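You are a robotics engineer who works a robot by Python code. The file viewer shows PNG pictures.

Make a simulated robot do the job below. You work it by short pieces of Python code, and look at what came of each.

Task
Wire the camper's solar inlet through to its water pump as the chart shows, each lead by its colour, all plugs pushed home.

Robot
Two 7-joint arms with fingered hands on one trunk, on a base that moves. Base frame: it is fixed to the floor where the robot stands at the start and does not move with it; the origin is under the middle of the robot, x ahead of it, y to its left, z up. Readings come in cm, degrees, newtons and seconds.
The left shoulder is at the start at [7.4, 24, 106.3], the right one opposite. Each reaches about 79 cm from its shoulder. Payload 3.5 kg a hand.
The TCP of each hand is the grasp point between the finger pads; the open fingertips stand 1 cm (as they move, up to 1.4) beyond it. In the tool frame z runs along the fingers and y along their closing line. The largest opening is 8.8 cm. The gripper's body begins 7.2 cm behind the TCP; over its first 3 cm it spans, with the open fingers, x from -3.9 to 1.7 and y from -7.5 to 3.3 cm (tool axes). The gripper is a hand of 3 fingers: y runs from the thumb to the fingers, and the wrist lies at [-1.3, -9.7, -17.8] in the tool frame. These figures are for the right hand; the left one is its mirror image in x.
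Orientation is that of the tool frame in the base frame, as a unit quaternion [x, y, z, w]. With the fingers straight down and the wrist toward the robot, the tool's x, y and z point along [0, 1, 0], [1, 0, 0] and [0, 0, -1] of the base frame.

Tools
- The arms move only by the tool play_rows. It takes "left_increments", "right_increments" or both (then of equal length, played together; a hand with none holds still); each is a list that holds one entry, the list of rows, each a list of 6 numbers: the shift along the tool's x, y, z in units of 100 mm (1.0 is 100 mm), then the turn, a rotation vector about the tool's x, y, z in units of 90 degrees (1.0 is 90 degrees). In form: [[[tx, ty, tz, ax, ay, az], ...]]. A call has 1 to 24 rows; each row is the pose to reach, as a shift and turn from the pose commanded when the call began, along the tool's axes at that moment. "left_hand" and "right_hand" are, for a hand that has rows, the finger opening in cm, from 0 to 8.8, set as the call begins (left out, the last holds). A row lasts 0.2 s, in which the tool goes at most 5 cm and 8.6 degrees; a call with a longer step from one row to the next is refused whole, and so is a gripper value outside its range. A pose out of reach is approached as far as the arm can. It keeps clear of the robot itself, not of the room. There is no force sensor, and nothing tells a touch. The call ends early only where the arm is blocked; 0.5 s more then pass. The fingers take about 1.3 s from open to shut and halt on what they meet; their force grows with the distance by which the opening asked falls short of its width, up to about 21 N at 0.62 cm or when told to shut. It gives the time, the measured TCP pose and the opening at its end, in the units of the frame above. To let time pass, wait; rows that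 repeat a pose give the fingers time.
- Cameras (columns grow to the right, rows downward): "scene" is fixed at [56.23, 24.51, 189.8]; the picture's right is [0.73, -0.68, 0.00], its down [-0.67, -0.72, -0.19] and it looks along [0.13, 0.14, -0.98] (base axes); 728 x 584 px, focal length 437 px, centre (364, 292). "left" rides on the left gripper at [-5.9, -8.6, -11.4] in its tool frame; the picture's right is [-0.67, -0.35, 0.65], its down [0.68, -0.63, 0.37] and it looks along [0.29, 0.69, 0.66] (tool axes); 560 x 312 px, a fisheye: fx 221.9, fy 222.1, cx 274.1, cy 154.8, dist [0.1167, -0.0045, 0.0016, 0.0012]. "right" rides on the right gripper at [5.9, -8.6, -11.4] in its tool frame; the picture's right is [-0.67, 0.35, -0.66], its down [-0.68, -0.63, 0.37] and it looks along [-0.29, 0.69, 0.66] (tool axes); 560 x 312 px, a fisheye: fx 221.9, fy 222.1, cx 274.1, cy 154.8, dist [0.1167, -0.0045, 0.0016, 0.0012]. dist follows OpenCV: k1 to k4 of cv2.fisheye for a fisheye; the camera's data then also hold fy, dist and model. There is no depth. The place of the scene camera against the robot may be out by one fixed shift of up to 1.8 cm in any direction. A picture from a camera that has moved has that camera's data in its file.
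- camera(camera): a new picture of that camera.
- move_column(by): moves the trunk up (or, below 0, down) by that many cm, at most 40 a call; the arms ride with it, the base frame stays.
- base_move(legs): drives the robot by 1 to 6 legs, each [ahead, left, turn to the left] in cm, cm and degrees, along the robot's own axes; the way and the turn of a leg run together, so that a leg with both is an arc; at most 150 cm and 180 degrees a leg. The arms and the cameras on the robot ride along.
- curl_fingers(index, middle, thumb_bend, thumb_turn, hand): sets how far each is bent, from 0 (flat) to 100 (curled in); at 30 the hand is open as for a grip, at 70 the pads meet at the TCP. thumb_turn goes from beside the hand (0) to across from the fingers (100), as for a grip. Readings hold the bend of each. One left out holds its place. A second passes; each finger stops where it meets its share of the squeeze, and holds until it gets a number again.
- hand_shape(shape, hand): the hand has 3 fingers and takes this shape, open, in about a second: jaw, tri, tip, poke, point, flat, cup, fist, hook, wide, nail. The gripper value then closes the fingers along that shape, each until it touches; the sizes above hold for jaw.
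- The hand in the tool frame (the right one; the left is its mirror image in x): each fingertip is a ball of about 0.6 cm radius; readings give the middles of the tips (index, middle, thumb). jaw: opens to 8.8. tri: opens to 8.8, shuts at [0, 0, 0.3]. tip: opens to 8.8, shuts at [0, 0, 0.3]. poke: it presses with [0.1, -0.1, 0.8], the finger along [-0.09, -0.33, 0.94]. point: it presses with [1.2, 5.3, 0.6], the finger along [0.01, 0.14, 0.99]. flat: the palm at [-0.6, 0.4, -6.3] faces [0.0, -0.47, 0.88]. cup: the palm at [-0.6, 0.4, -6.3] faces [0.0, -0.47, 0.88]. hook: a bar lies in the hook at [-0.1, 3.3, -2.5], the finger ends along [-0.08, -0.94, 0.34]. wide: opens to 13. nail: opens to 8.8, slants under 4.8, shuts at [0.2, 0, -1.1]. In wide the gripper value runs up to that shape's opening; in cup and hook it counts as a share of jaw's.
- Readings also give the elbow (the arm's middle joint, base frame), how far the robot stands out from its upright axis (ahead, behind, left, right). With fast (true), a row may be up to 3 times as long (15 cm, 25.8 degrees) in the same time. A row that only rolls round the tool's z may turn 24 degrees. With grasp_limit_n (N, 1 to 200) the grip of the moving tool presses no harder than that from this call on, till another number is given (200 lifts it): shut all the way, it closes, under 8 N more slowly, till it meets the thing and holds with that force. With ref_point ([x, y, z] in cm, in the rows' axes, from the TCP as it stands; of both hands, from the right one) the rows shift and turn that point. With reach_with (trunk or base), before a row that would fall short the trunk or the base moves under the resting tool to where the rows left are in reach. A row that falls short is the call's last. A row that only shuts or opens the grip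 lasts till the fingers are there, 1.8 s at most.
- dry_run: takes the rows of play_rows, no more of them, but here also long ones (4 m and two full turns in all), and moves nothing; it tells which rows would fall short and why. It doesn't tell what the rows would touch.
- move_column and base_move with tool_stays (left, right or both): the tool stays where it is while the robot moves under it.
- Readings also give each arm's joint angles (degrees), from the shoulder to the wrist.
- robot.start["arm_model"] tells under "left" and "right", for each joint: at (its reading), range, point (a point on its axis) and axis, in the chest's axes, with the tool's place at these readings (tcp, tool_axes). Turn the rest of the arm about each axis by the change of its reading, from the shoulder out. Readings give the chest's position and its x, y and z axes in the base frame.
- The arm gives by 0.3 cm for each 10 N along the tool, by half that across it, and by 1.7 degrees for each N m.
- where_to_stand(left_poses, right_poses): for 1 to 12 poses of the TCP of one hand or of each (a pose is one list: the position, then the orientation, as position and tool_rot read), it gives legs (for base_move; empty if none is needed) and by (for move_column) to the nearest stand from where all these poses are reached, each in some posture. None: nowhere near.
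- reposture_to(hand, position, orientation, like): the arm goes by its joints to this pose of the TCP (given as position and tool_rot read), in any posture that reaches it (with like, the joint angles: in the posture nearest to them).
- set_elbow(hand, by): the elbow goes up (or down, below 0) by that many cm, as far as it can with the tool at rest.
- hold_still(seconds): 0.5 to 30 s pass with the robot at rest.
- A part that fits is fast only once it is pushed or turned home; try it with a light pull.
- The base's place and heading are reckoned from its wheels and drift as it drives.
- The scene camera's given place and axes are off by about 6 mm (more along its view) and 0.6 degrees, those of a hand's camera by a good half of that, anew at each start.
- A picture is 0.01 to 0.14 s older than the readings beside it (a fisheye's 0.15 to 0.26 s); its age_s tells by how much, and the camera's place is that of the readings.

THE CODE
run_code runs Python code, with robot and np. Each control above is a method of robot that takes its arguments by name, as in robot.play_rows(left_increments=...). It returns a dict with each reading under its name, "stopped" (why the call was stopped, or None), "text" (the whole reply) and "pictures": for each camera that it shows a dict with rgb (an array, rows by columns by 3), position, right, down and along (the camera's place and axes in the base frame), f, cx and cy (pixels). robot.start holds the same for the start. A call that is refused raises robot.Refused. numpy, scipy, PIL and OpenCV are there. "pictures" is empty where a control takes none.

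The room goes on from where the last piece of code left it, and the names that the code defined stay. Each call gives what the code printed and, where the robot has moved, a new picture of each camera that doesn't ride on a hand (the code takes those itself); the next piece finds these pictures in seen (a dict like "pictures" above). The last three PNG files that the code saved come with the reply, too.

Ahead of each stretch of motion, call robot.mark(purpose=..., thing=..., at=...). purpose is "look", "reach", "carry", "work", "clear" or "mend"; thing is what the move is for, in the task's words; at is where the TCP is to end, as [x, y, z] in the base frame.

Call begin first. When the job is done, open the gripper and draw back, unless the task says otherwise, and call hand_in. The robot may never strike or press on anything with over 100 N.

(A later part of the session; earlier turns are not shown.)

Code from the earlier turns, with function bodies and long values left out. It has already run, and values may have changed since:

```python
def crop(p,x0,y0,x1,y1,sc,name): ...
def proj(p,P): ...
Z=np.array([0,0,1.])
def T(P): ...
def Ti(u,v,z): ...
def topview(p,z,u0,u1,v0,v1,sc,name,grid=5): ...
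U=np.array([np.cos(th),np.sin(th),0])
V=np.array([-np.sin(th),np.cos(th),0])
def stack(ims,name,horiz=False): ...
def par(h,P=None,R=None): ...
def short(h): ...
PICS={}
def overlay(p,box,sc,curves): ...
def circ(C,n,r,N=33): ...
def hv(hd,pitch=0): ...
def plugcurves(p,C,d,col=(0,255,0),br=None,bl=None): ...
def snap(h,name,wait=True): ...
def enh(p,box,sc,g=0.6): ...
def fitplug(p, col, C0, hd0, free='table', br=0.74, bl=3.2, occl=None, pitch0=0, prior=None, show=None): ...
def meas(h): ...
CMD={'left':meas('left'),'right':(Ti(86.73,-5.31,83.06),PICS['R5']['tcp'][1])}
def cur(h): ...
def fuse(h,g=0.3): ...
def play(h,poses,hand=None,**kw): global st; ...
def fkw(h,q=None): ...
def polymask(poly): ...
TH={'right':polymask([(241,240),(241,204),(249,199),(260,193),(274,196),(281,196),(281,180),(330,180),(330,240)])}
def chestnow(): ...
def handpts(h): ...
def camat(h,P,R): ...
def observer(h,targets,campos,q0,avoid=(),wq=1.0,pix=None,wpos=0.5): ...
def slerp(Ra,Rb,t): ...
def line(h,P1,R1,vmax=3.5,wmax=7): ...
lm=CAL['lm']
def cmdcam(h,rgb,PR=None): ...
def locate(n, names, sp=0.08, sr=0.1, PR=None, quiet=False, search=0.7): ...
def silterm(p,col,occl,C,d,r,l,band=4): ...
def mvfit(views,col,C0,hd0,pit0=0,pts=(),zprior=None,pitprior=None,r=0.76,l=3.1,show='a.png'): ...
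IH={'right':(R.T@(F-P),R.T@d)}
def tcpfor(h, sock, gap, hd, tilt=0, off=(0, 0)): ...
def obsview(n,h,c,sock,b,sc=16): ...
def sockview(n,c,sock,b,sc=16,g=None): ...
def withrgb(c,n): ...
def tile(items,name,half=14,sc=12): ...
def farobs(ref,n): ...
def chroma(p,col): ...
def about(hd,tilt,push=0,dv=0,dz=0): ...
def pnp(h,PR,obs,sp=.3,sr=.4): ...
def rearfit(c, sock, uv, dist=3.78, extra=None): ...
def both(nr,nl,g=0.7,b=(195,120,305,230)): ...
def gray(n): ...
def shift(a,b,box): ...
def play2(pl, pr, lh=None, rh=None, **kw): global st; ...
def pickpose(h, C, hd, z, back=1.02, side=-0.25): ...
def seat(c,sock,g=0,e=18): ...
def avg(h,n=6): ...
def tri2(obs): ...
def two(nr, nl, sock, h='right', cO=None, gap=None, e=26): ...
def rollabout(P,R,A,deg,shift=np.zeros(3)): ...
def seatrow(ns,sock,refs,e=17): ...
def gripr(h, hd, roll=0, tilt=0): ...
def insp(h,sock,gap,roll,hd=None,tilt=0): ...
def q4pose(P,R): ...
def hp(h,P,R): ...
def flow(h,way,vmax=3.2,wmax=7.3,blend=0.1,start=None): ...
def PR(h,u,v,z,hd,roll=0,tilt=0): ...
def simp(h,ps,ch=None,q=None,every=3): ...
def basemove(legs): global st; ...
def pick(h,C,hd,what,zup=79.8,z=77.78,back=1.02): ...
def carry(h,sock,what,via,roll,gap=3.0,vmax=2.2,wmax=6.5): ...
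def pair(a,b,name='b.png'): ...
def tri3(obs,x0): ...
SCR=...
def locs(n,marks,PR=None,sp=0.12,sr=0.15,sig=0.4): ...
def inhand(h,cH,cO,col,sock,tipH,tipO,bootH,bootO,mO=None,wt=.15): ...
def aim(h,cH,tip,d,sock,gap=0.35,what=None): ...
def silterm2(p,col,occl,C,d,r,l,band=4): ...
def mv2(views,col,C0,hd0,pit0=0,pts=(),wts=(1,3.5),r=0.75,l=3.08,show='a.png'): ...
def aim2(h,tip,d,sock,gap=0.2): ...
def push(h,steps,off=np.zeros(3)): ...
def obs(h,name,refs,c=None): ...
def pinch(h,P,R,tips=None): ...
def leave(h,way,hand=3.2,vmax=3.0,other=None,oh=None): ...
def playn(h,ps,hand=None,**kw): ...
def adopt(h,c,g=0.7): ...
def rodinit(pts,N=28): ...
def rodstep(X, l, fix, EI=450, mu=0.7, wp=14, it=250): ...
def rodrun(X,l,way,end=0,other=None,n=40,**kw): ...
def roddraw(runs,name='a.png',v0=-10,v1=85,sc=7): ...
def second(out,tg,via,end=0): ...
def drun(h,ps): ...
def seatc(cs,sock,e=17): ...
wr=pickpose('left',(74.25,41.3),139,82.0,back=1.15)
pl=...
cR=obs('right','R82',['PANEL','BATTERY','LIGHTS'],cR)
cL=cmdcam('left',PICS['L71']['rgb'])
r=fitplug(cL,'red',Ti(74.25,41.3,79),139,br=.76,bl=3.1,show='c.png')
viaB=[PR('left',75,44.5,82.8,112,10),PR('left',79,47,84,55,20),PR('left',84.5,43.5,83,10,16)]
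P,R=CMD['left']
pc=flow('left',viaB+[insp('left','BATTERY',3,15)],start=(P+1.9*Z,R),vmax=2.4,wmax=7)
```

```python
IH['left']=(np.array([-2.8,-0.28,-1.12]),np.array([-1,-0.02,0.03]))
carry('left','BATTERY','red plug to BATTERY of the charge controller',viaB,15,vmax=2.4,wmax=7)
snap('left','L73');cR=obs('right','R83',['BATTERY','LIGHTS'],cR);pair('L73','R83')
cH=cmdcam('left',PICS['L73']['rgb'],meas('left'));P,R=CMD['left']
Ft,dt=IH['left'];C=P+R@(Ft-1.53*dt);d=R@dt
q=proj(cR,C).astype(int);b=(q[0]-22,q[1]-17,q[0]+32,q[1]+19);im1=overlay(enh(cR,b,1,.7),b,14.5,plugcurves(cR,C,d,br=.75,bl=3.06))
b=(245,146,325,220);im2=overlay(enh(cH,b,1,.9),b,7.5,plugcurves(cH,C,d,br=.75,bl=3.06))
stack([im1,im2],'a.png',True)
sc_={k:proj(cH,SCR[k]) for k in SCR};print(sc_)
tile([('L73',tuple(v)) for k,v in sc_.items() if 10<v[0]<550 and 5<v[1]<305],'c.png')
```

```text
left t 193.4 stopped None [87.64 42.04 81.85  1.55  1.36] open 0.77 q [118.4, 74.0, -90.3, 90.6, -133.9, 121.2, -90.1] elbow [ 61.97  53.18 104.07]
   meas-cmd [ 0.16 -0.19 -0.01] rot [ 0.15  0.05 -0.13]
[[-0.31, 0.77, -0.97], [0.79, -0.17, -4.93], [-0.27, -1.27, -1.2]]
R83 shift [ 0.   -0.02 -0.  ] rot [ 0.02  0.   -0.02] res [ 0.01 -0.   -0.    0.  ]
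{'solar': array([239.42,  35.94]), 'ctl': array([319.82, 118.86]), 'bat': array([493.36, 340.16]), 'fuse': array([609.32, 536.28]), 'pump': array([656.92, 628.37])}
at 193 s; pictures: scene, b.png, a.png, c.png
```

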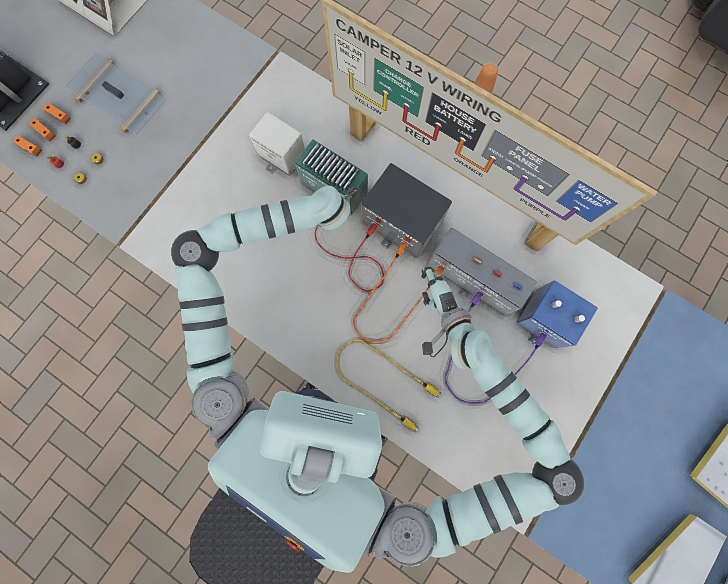

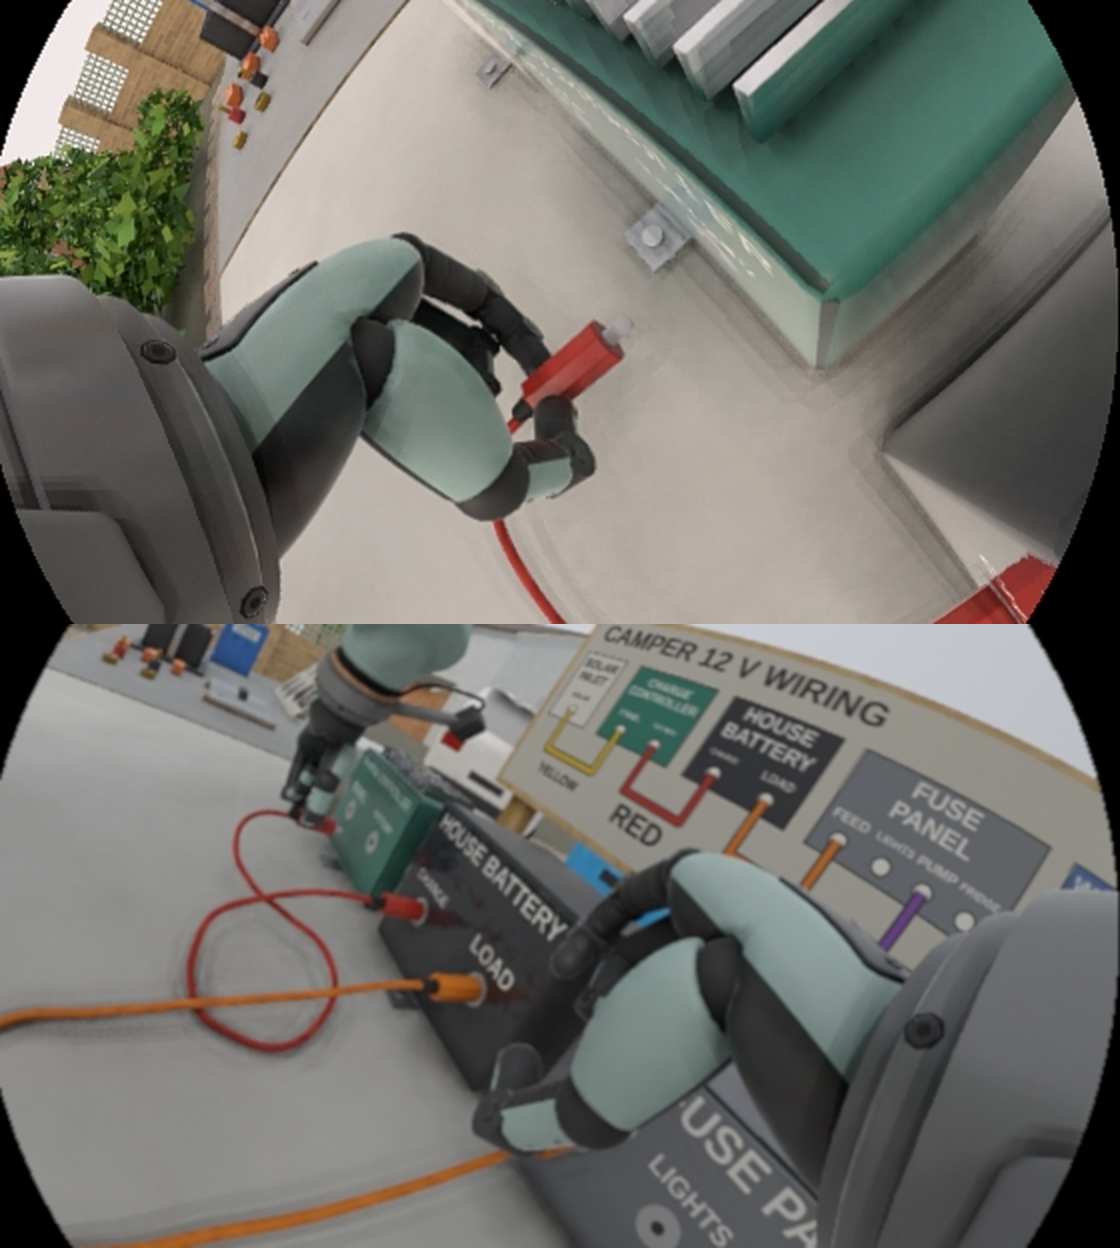

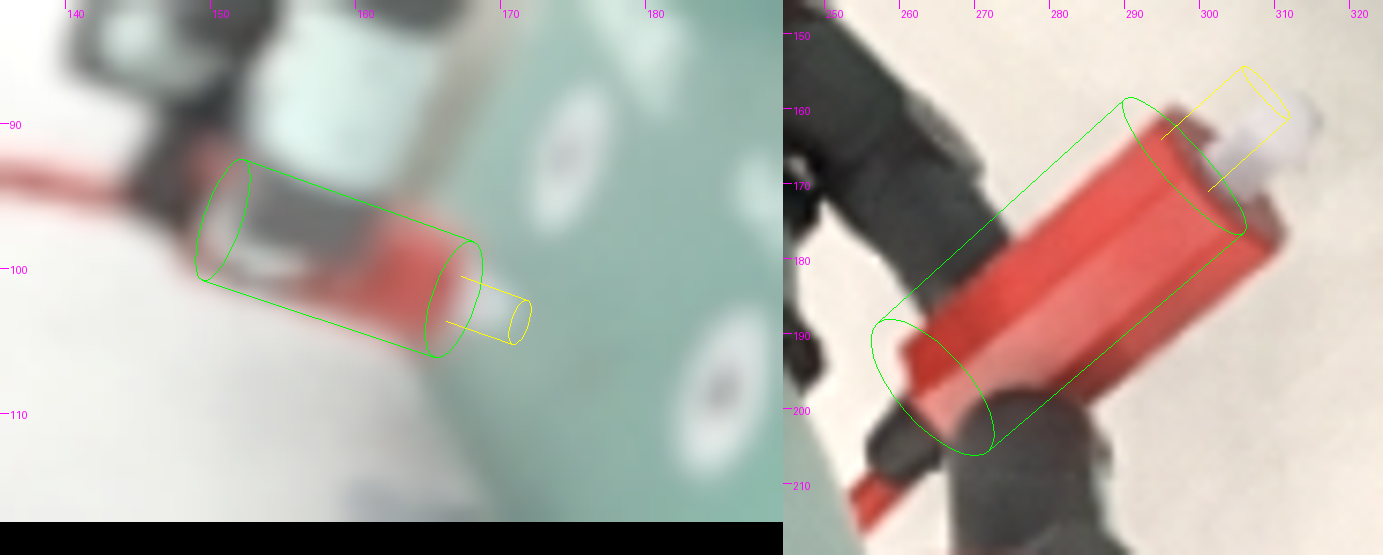

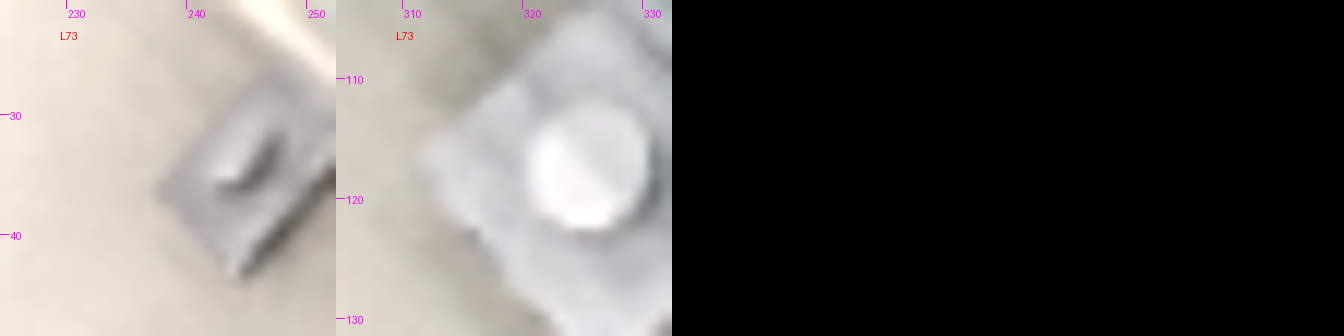

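```python
snap('left','L74');print(shift('L73','L74',(300,20,480,200)),PICS['L73']['age_s'],PICS['L74']['age_s'])
for n in('L73','L74'): print(par('left',*PICS[n]['tcp']),proj(camat('left',*PICS[n]['tcp']),np.array([SCR['solar'],SCR['ctl']])))
print(par('left'),par('left',*meas('left')),par('left',*fkw('left')))
c=cmdcam('left',PICS['L74']['rgb'],meas('left'))
b=(220,0,560,312);overlay(c,b,3.5,[(circ(SCR[k],Z+1e-3*U,0.45),(255,0,0)) for k in('solar','ctl')]+[(circ(lm[k],U,1.11),(255,0,0)) for k in('PANEL','BATTERY','CHARGE')]+plugcurves(c,lm['CHARGE']-1.53*U,U,br=.75,bl=3.06)[:4]+[(np.array([Ti(94.3,v,78.28) for v in np.linspace(28,68,40)]),(255,255,0))]).save('a.png')
```

```text
[0. 0.] 0.206 0.206
[87.85 41.89 81.89  1.42  1.31] [[239.51  36.52]
 [319.82 119.68]]
[87.85 41.89 81.89  1.42  1.31] [[239.51  36.52]
 [319.82 119.68]]
[87.64 42.04 81.85  1.55  1.36] [87.8  41.86 81.84  1.42  1.31] [87.47 41.64 82.32  1.54  1.43]
at 193 s; pictures: a.png
```

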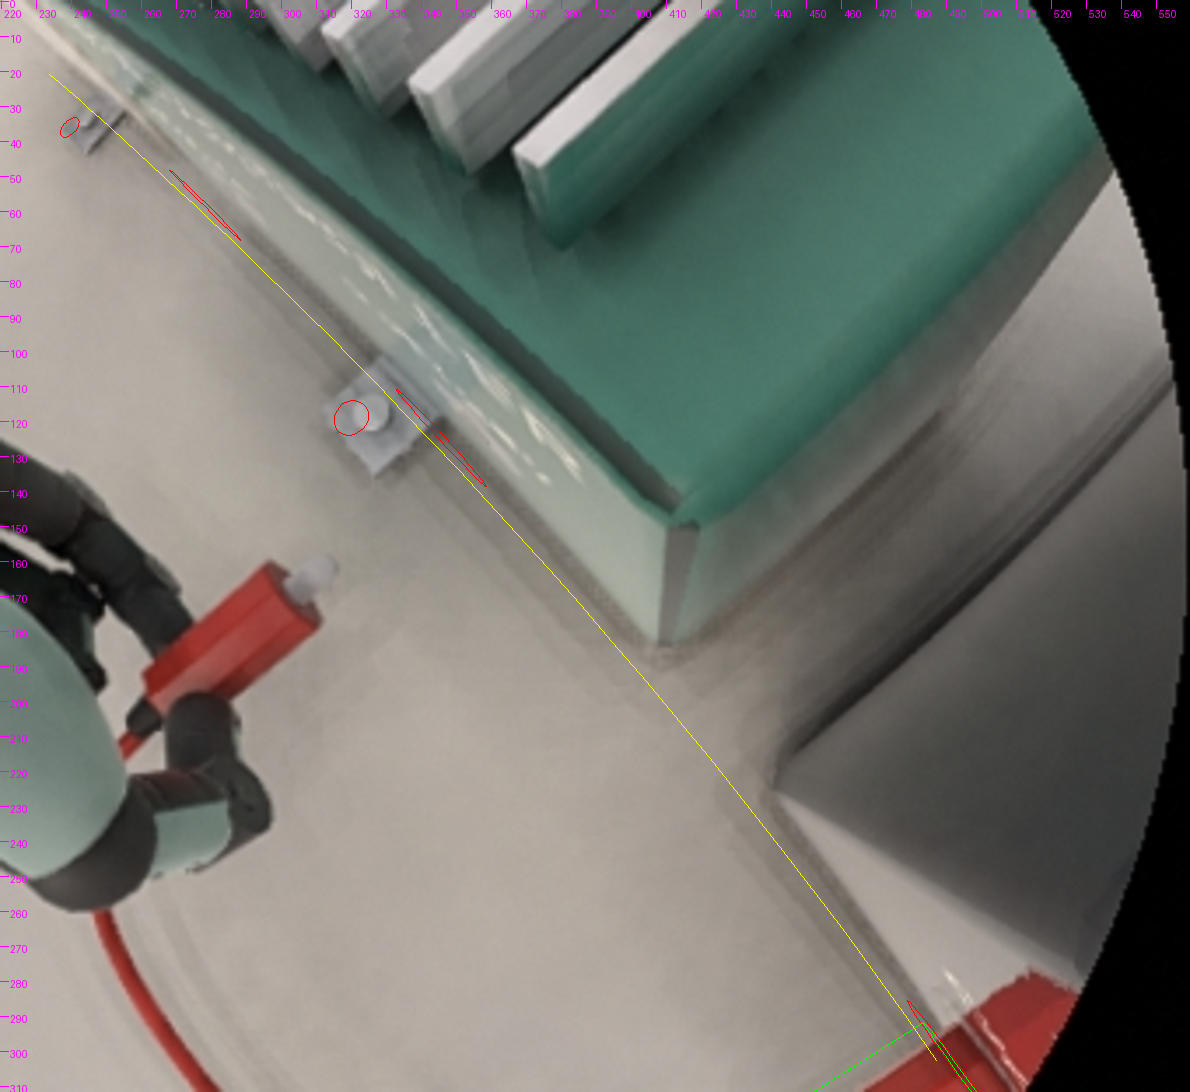

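```python
st=robot.hold_still(seconds=0.5);short('left');print(st['left_fingertips'])
snap('left','L74');print(shift('L73','L74',(300,20,480,140)))
cR=obs('right','R83',['BATTERY','LIGHTS'],cR)
def look(h,n,cO):
    cH=cmdcam(h,PICS[n]['rgb'],meas(h));P,R=CMD[h]
    Ft,dt=IH[h];C=P+R@(Ft-1.53*dt);d=R@dt
    q=proj(cO,C).astype(int);b=(q[0]-22,q[1]-17,q[0]+32,q[1]+19);im1=overlay(enh(cO,b,1,.7),b,14.5,[])
    b=(245,146,325,220);im2=overlay(enh(cH,b,1,.9),b,7.5,[])
    stack([im1,im2],'a.png',True)
    sc_={k:proj(cH,SCR[k]).round(1) for k in SCR};print(sc_)
    tile([(n,tuple(v)) for k,v in sc_.items() if 10<v[0]<550 and 5<v[1]<305],'c.png');return C
C=look('left','L74',cR)
```

```text
left t 193.9 stopped None [87.64 42.04 81.85  1.55  1.36] open 0.77 q [118.4, 74.1, -90.2, 90.7, -133.9, 121.1, -89.9] elbow [ 61.94  53.15 104.09]
[[-0.31, 0.77, -0.97], [0.79, -0.17, -4.93], [-0.27, -1.27, -1.2]]
[-11.41  -0.21]
R83 shift [-0.01 -0.01  0.01] rot [0.01 0.   0.  ] res [-0.   -0.01  0.    0.  ]
{'solar': array([239.3,  35.4]), 'ctl': array([319.8, 118.3]), 'bat': array([493.8, 339.7]), 'fuse': array([609.6, 535.7]), 'pump': array([657.1, 627.6])}
at 194 s; pictures: scene, a.png, c.png
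```

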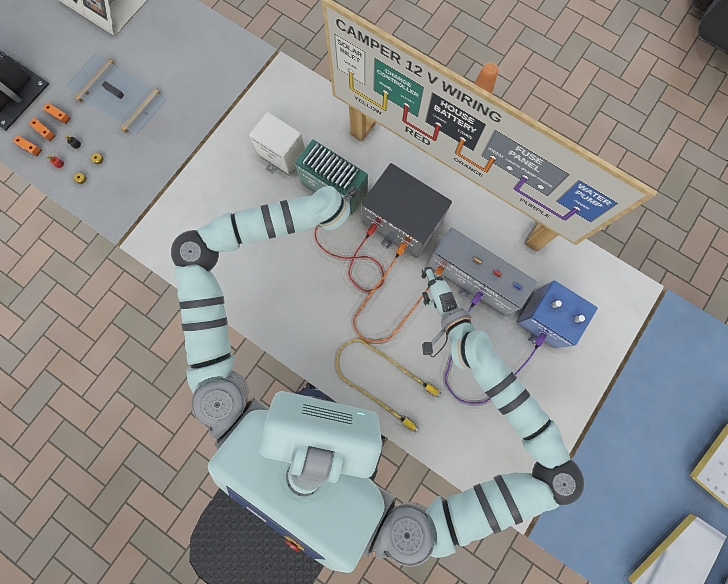

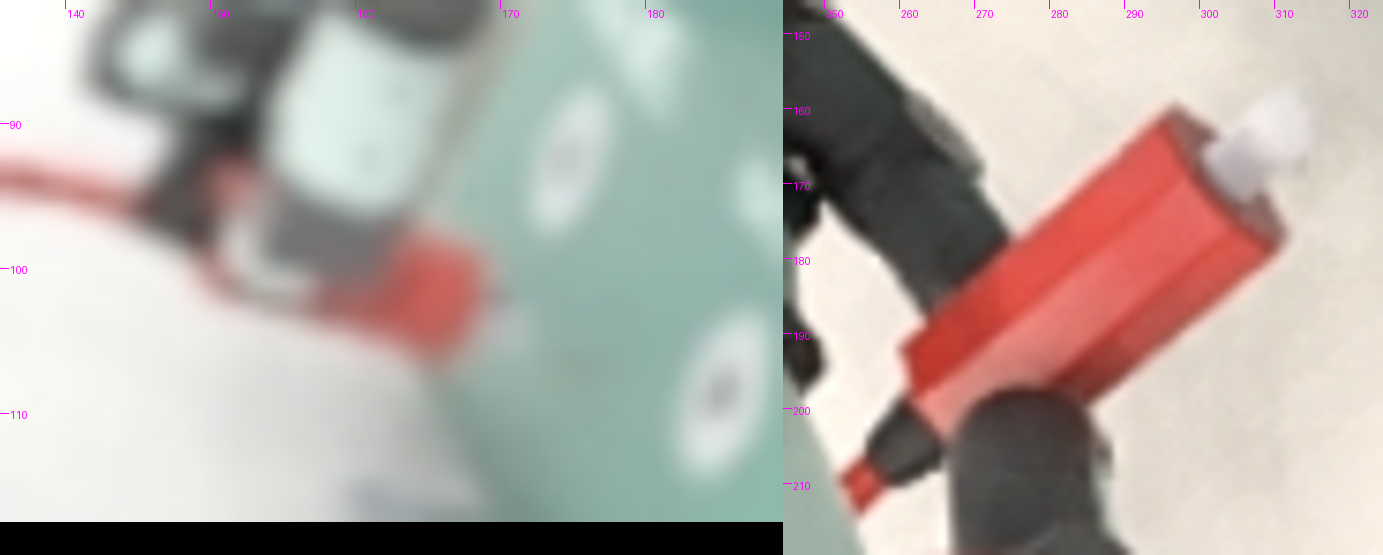

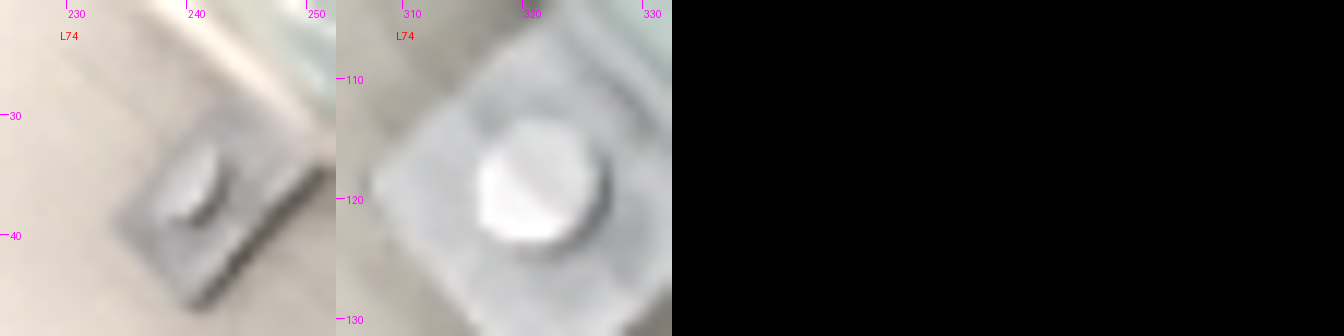

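```python
cH=locs('L74',[('ctl',(321.3,118.6)),('solar',(240.4,35.3))]);Sk=lm['BATTERY']
mO=polymask([(150.5,97),(153,94),(154,85),(166,85),(164,96),(162,100),(158,102),(152,102)])
F,d=mv2([(cH,TH['left']),(cR,mO)],'red',C,0,0,wts=(1,2),pts=[(cH,0.9,(313.8,159.7),.4),(cH,-4.1,(257.0,207.5),.5),(cR,-4.1,(145.0,95.4),.25),(cR,0.9,(171.8,104.3),.4)])
Pc,Rc=cH['tcp'];print('tip-socket',T(F+d*.9-Sk),'in hand',Rc.T@(F-Pc),Rc.T@d)
m,l=pinch('left',Pc,Rc);print('pinch',T(m-Sk),T(l),'axis at pinch',T(F+d*((m-F)@d)-Sk),'line.d',(l@d/np.linalg.norm(l)).round(3))
```

```text
L74 true-CMD [ 0.05 -0.11  0.  ] rot [0.02 0.   0.03] res [ 0.07  0.01 -0.12  0.01]
C [88.88 41.94 83.07] hd,pitch [-1.11 -0.04] dil [-0.15 -0.24]
tip-socket [-2.99 -0.25 -0.  ] in hand [-2.76 -0.39 -1.09] [-1.   -0.04  0.04]
pinch [-6.36 -0.16 -0.1 ] [ 0.01  1.91 -0.75] axis at pinch [-6.36 -0.18 -0.  ] line.d -0.014
at 194 s; pictures: a.png
```

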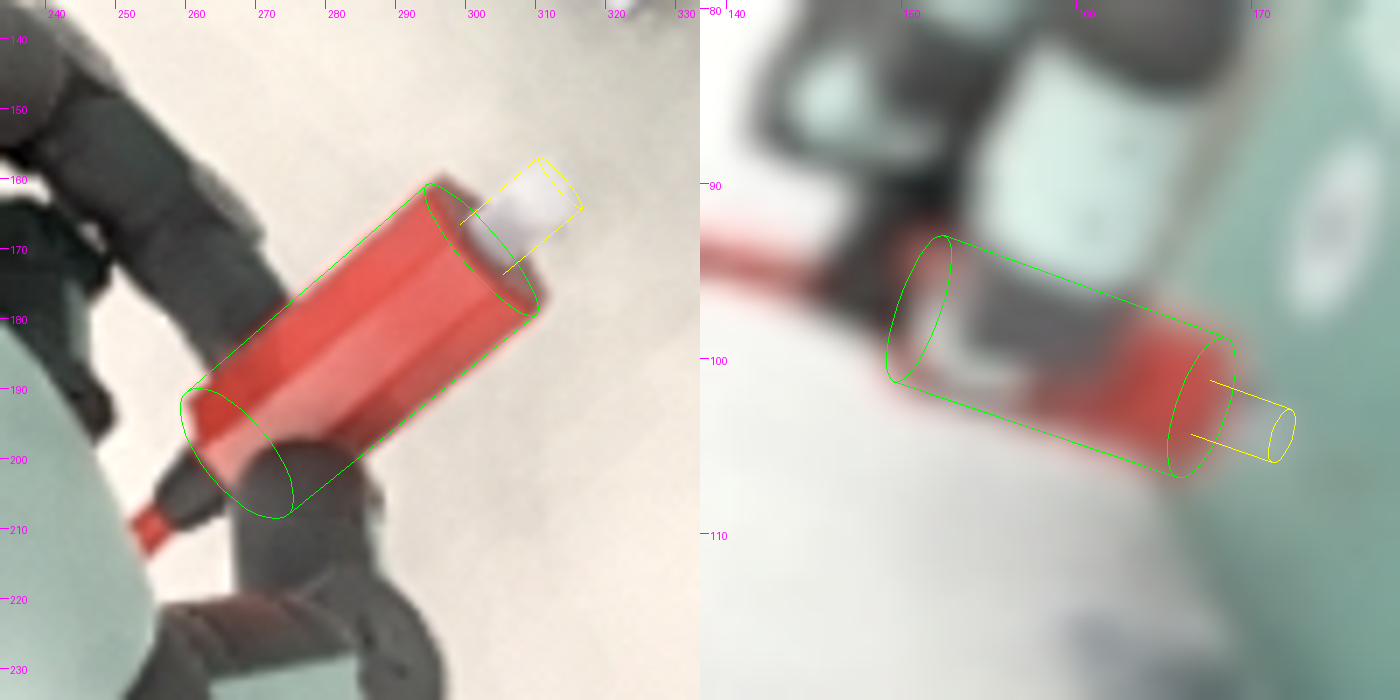

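```python
aim('left',cH,Sk+Ti(-2.95,-.22,0),hv(-2.0,0),'BATTERY',gap=0.3)
snap('left','L75');cR=obs('right','R84',['LIGHTS'],cR)
m,l=pinch('left',*meas('left'));print('pinch',T(m-Sk),T(l))
two('L75','R84','BATTERY',h='left',cO=cR,e=20);pair('L74','L75')
```

```text
left 7 every row is in reach
left t 195.2 stopped None [90.29 42.13 81.85  3.55  1.36] open 0.77 q [118.7, 69.7, -91.2, 81.6, -133.5, 120.9, -93.0] elbow [ 63.59  51.44 103.68]
   meas-cmd [0.13 0.07 0.06] rot [ 0.08  0.34 -0.46]
[[-0.31, 0.77, -0.97], [0.79, -0.17, -4.93], [-0.39, -1.3, -1.21]] fk-cmd [-0.23 -0.18  0.6  -0.24 -0.13]
R84 shift [0.   0.01 0.  ] rot [ 0. -0.  0.] res [-0. -0.]
pinch [-3.56  0.11 -0.03] [-0.17  1.93 -0.77]
at 195 s; pictures: scene, a.png, b.png
```

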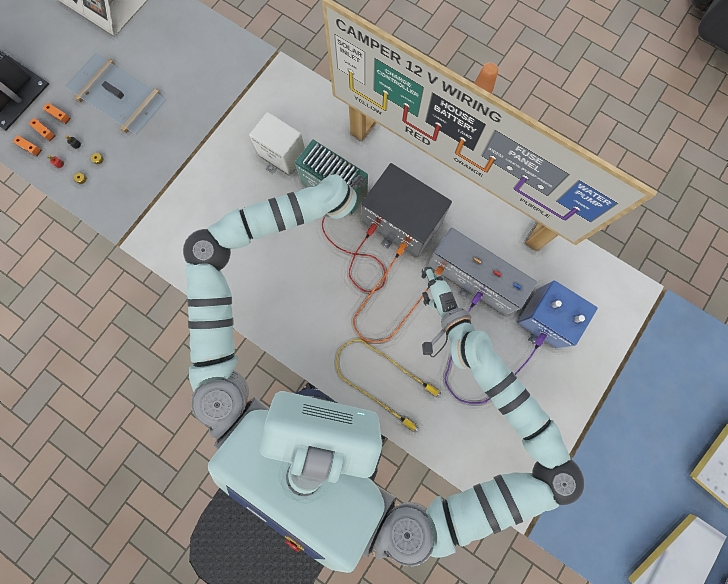

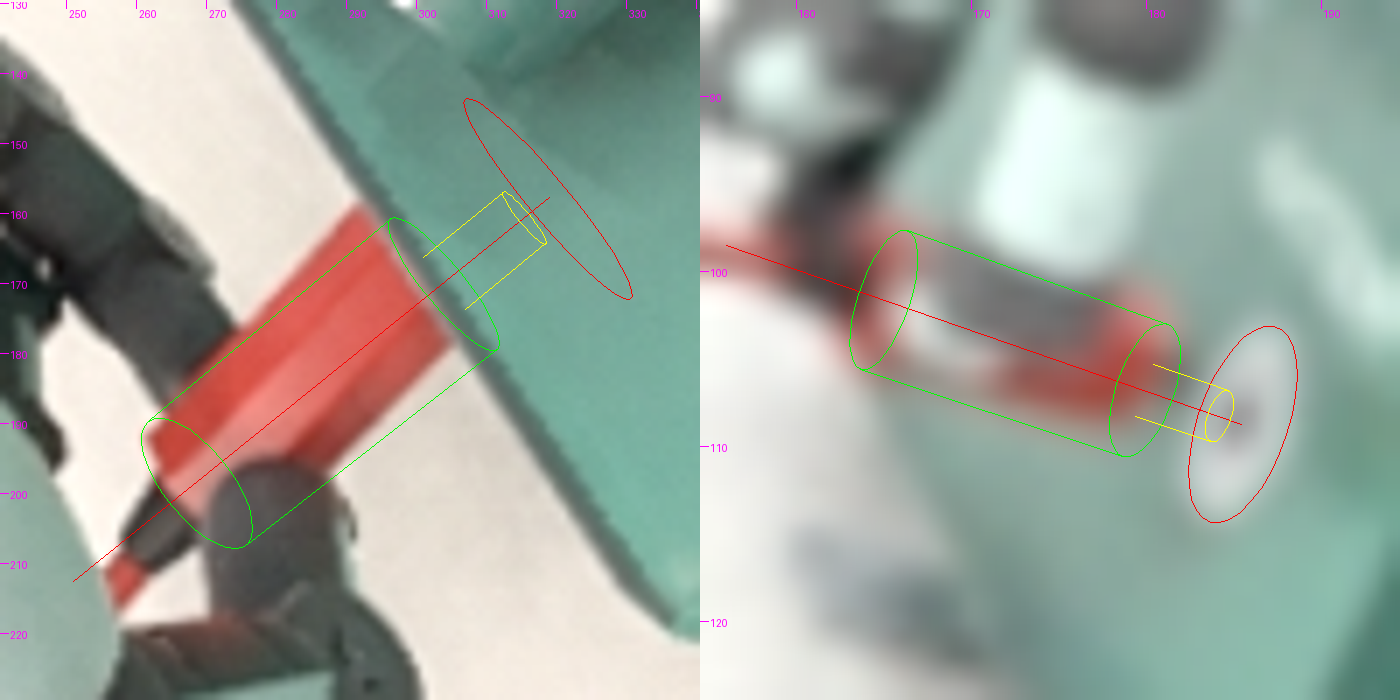

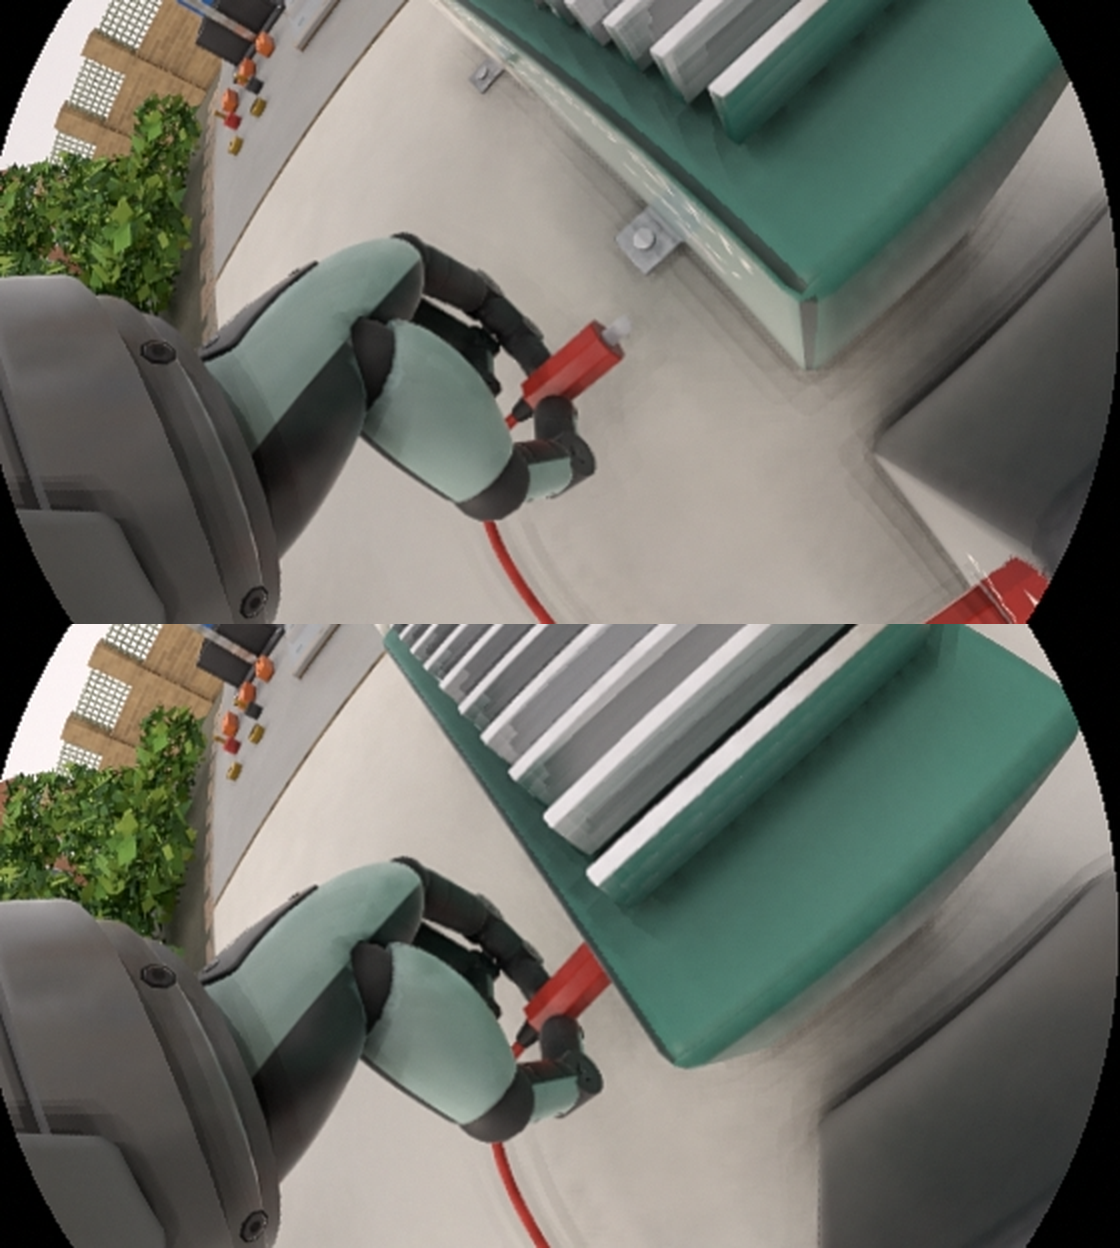

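```python
P,R=CMD['left'];Pm,Rm=meas('left');Pt=(P+Ti(.05,-.11,0))*0.4+0.6*Pm
cH=cmdcam('left',PICS['L75']['rgb'],(Pt,slerp(R,Rm,.5)));cH['tcp']=(Pt,slerp(R,Rm,.5));print(T(Pt-P))
mH=polymask([(269,206),(271,198),(276,193.5),(283,193.5),(289,197),(293,206),(298,225),(269,225)])|polymask([(272,128),(345,128),(345,230),(335,222),(304,178),(291,159)])
mO=polymask([(165,102),(167,98),(170,88),(182,88),(178,101),(176,105),(172,106),(166,106)])
F,d=mv2([(cH,mH),(cR,mO)],'red',Sk-2.8*U,7,0,wts=(1,2),pts=[(cH,-4.1,(259.6,209.5),.5),(cR,-4.1,(159.3,99.5),.25)])
Pc,Rc=cH['tcp'];print('tip-socket',T(F+d*.9-Sk),'in hand',Rc.T@(F-Pc),Rc.T@d)
m,l=pinch('left',Pc,Rc);print('pinch',T(m-Sk),T(l),'axis at pinch',T(F+d*((m-F)@d)-Sk),'line.d',(l@d/np.linalg.norm(l)).round(3))
```

```text
[ 0.1  -0.    0.04]
C [91.56 42.3  83.07] hd,pitch [5.92 1.32] dil [-0.29 -0.23]
tip-socket [-0.32  0.41  0.06] in hand [-2.74 -0.14 -1.17] [-1.    0.04 -0.01]
pinch [-3.6   0.04 -0.05] [-0.18  1.93 -0.77] axis at pinch [-3.6   0.07 -0.01] line.d 0.003
at 195 s; pictures: a.png
```

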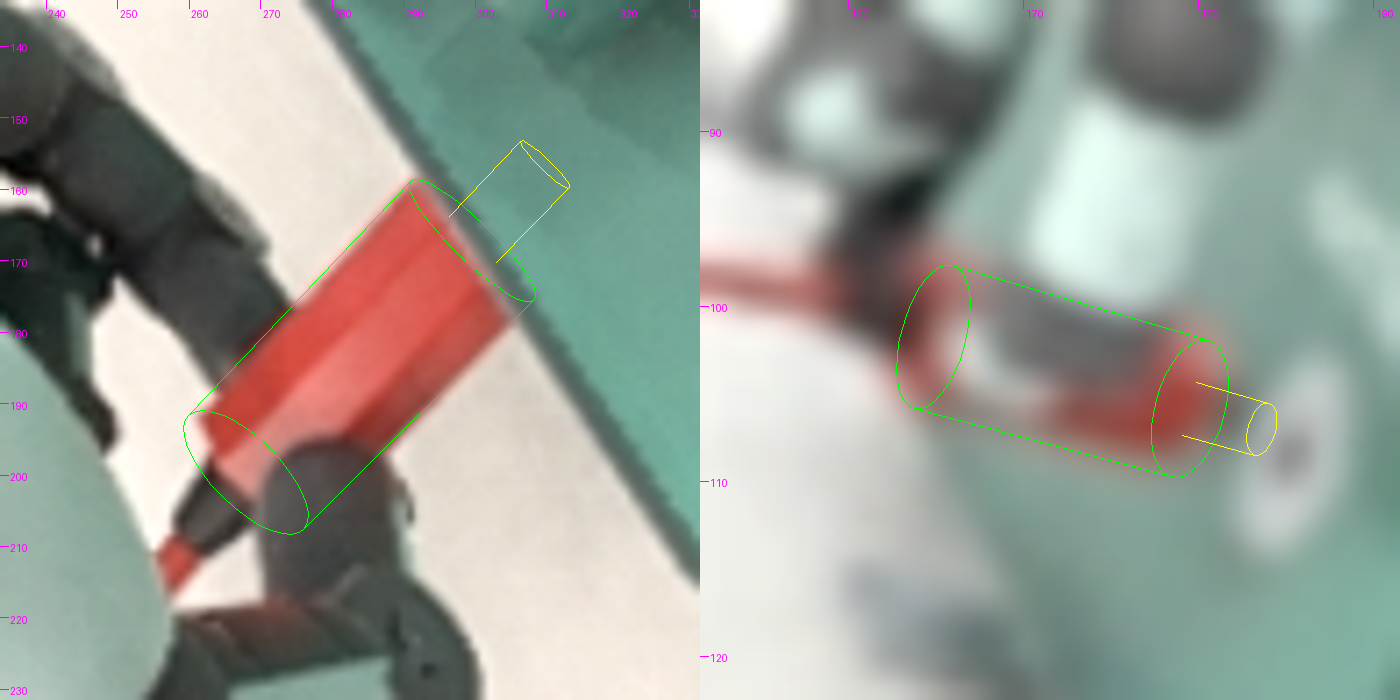

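```python
aim2('left',Sk+Ti(-0.3,.38,.08),hv(5.0,1.3),'BATTERY',gap=0.18)
snap('left','L76');cR=obs('right','R85',['LIGHTS'],cR)
m,l=pinch('left',*meas('left'));print('pinch',T(m-Sk),T(l))
two('L76','R85','BATTERY',h='left',cO=cR,e=20)
```

```text
left t 196.3 stopped None [90.36 42.08 81.85 -1.44  0.06] open 0.77 q [118.9, 69.5, -91.5, 81.3, -132.9, 119.6, -97.1] elbow [ 63.44  51.72 103.98]
   meas-cmd [0.11 0.03 0.15] rot [-0.04 -0.01 -0.05]
[[-0.31, 0.77, -0.97], [0.79, -0.17, -4.93], [-0.35, -1.29, -1.23]] fk-cmd [-0.21 -0.33  0.57  0.11  0.1 ]
R85 shift [-0.   -0.01 -0.  ] rot [-0.  0. -0.] res [0. 0.]
pinch [-3.51 -0.    0.06] [ 0.01  1.92 -0.79]
at 196 s; pictures: scene, a.png
```

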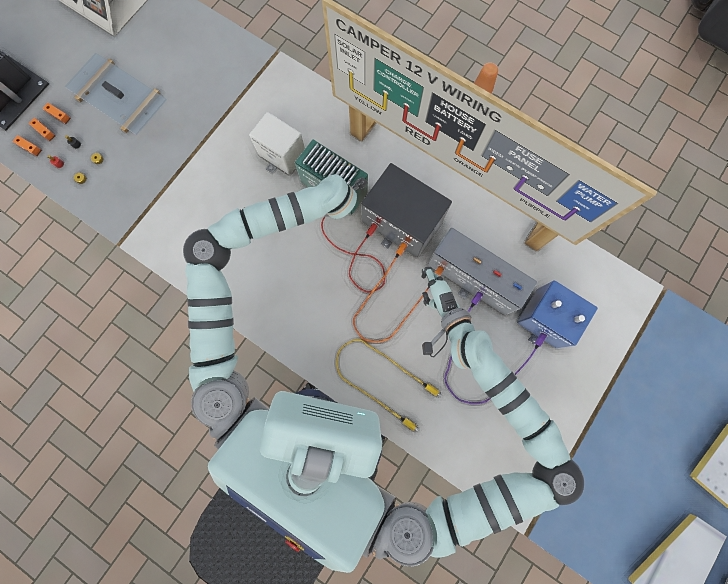

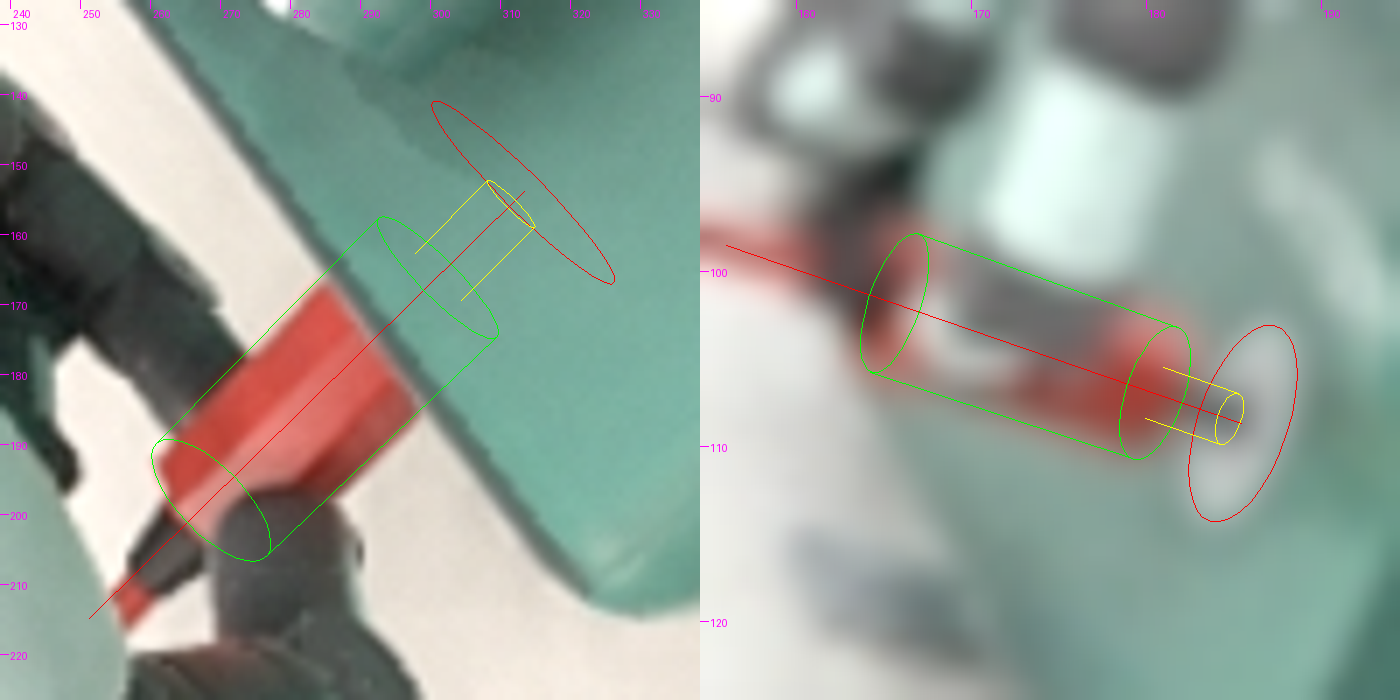

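```python
P,R=CMD['left']
robot.mark(purpose='work',thing='red plug into BATTERY of the charge controller',at=list(map(float,P+1.8*U)))
def enter(h,off,dv=-0.12,end=1.3):
    P,R=CMD[h];ks=np.array([.12,.35,.6,.85,1.1,1.3])*end/1.3
    play(h,[(P+off+k*U+a*dv*V,R) for k,a in zip(ks,(0,.2,.6,.9,1,1))])
    short(h);print(st[h+'_fingertips'],'fk-cmd',par(h,*fkw(h))-par(h));fuse(h,0)
enter('left',-0.06*Z,-0.1)
snap('left','L77');cR=obs('right','R86',['LIGHTS'],cR)
m,l=pinch('left',*meas('left'));print('pinch',T(m-Sk),T(l))
two('L77','R86','BATTERY',h='left',cO=cR,e=20,gap=0)
```

```text
left t 197.9 stopped None [91.66 41.98 81.79 -1.44  0.06] open 0.77 q [118.7, 67.2, -91.7, 77.0, -132.6, 118.9, -98.4] elbow [ 64.5   50.32 103.71]
[[-0.31, 0.77, -0.97], [0.79, -0.17, -4.93], [-0.08, -1.29, -1.24]] fk-cmd [-0.33 -0.18  0.49  0.4   0.24]
   meas-cmd [-0.14  0.07  0.11] rot [-0.12 -0.12  0.19]
R86 shift [-0.    0.05 -0.  ] rot [0.01 0.   0.01] res [-0.   -0.01]
pinch [-2.59 -0.06 -0.03] [ 0.27  1.91 -0.8 ]
at 198 s; pictures: scene, a.png
```

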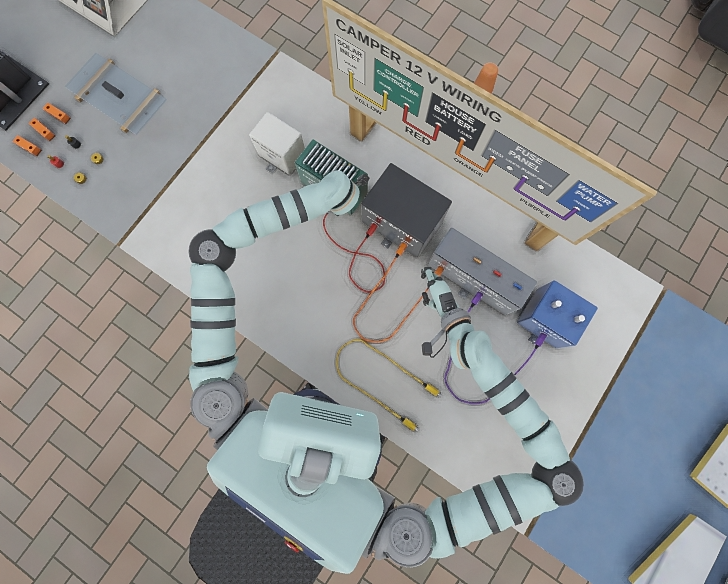

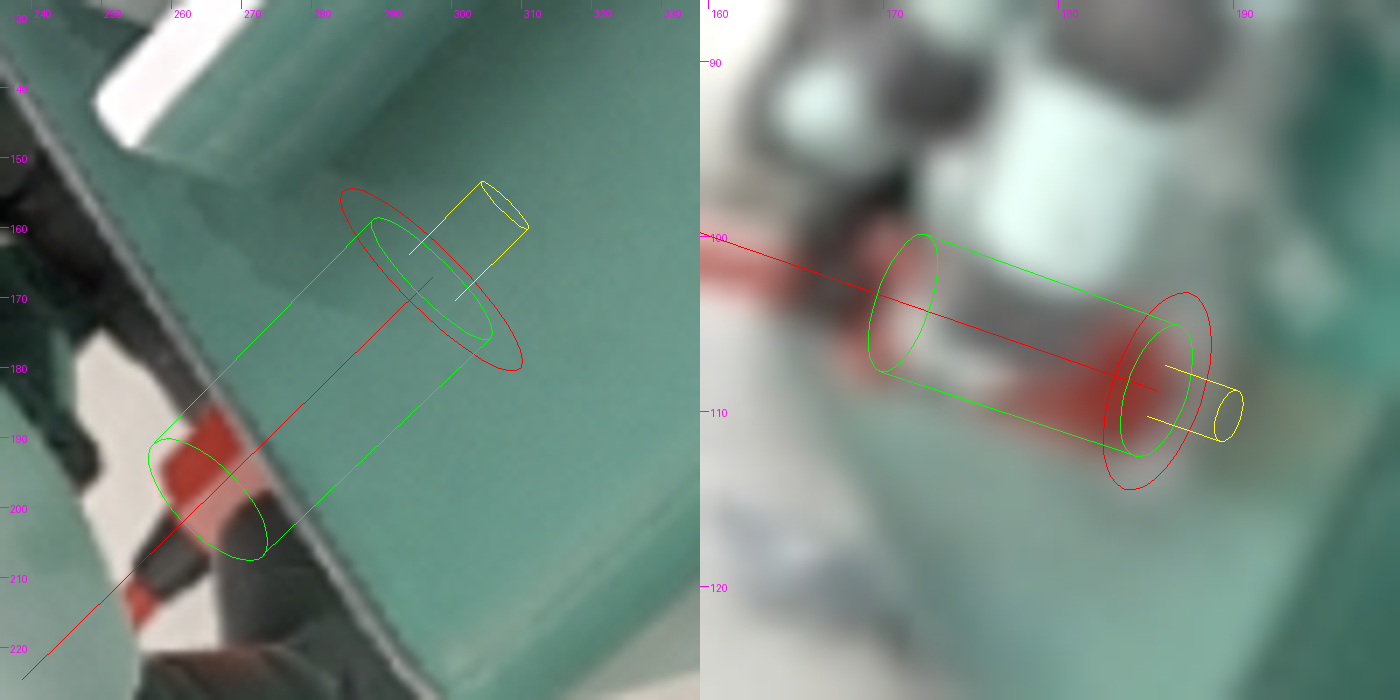

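```python
c86=cR
push('left',(0.2,0.42,0.62),-0.03*V+0.03*Z)
cR=obs('right','R87',['LIGHTS'],cR)
m,l=pinch('left',*meas('left'));print('pinch',T(m-Sk),T(l))
seatc([c86,cR],'BATTERY',15)
```

```text
left t 198.7 stopped None [92.28 41.95 81.82 -1.44  0.06] open 0.76 q [118.5, 66.2, -91.8, 75.1, -132.4, 118.6, -99.1] elbow [ 64.58  50.06 103.27]
[[-0.26, 0.89, -0.99], [0.79, -0.17, -4.93], [-0.02, -1.17, -1.18]] fk-cmd [-0.66 -0.05  0.5   0.48  0.19]
   meas-cmd [-0.29  0.07  0.04] rot [-0.14 -0.1   0.29]
R87 shift [ 0.02 -0.    0.02] rot [-0.   -0.01  0.  ] res [ 0. -0.]
pinch [-2.18  0.02 -0.12] [ 0.28  1.93 -0.72]
at 199 s; pictures: scene, a.png
```

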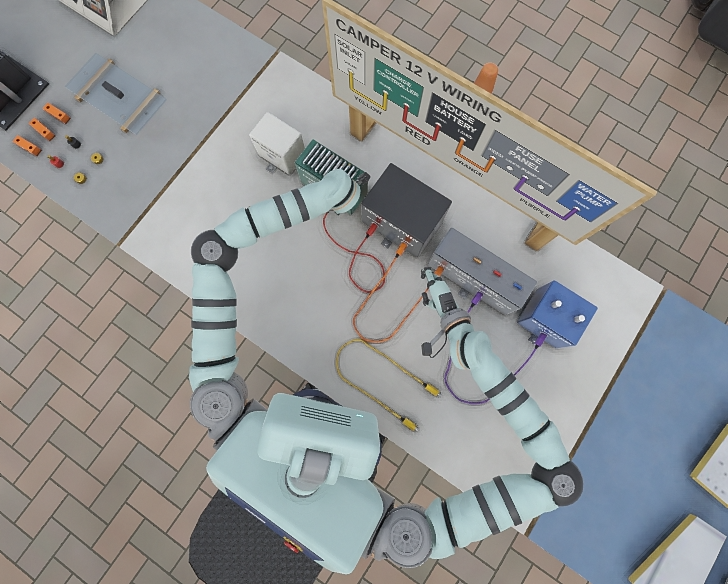

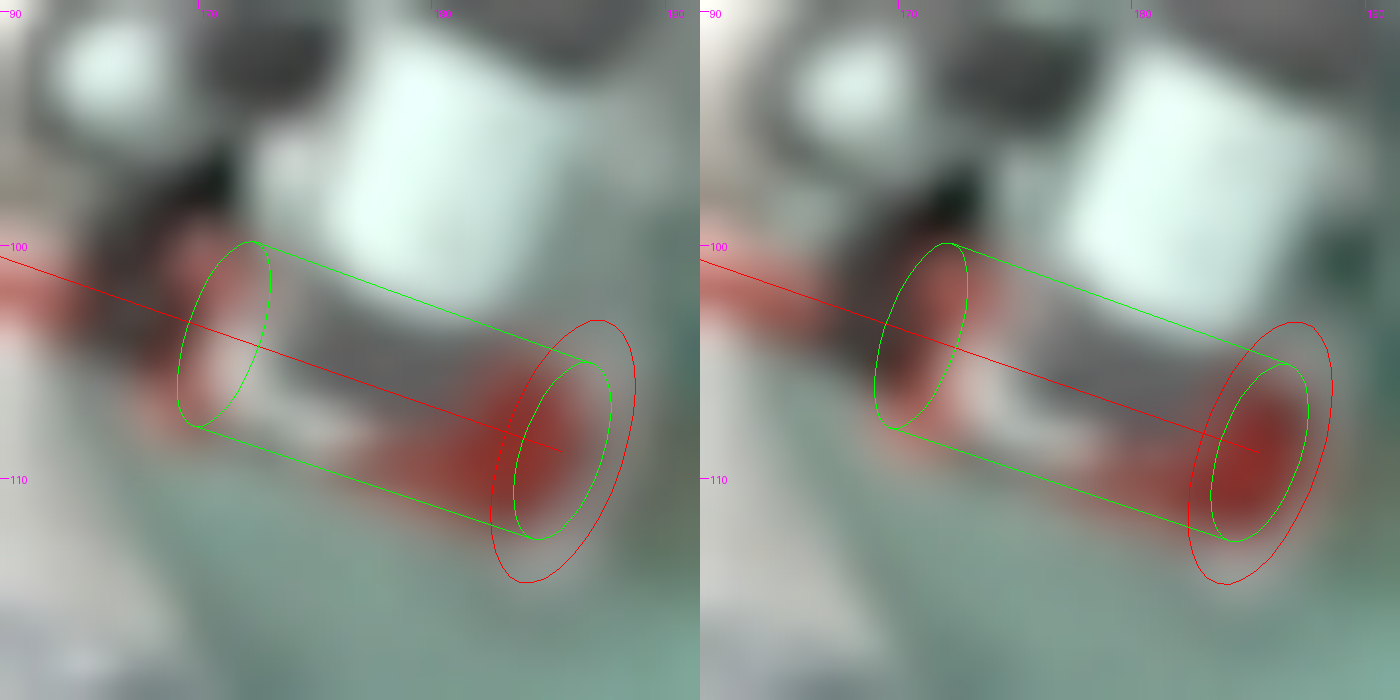

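```python
c87=cR
push('left',(0.15,));c88=obs('right','R88',['LIGHTS'],cR)
P,R=CMD['left'];robot.mark(purpose='work',thing='light pull on the red plug in BATTERY',at=list(map(float,P-0.9*U)))
push('left',(-0.4,-0.75,-0.9));cR=obs('right','R89',['LIGHTS'],cR)
seatc([c87,c88,cR],'BATTERY',15)
topview(seen['scene'],78.6,50,100,-25,85,12,'b.png')
```

```text
left t 199.1 stopped None [92.43 41.95 81.82 -1.44  0.06] open 0.76 q [118.5, 66.1, -91.8, 74.7, -132.4, 118.5, -99.3] elbow [ 64.51  49.99 103.56]
[[-0.26, 0.89, -0.99], [0.79, -0.17, -4.93], [0.18, -1.21, -1.2]] fk-cmd [-0.69  0.01  0.54  0.49  0.27]
   meas-cmd [-0.33  0.04  0.07] rot [-0.3  -0.18  0.33]
R88 shift [-0.02  0.01 -0.03] rot [ 0.01  0.01 -0.  ] res [-0.  0.]
left t 199.9 stopped None [91.53 41.95 81.82 -1.44  0.06] open 0.78 q [118.8, 67.1, -91.8, 77.0, -132.6, 118.8, -98.3] elbow [ 64.58  50.45 103.58]
[[-0.34, 0.78, -1.04], [0.79, -0.17, -4.93], [-0.24, -1.36, -1.23]] fk-cmd [-0.03 -0.07  0.46  0.29  0.28]
   meas-cmd [0.27 0.02 0.02] rot [-0.07 -0.17  0.22]
R89 shift [-0.02 -0.02 -0.03] rot [ 0.    0.01 -0.01] res [-0.  0.]
at 200 s; pictures: scene, a.png, b.png
```

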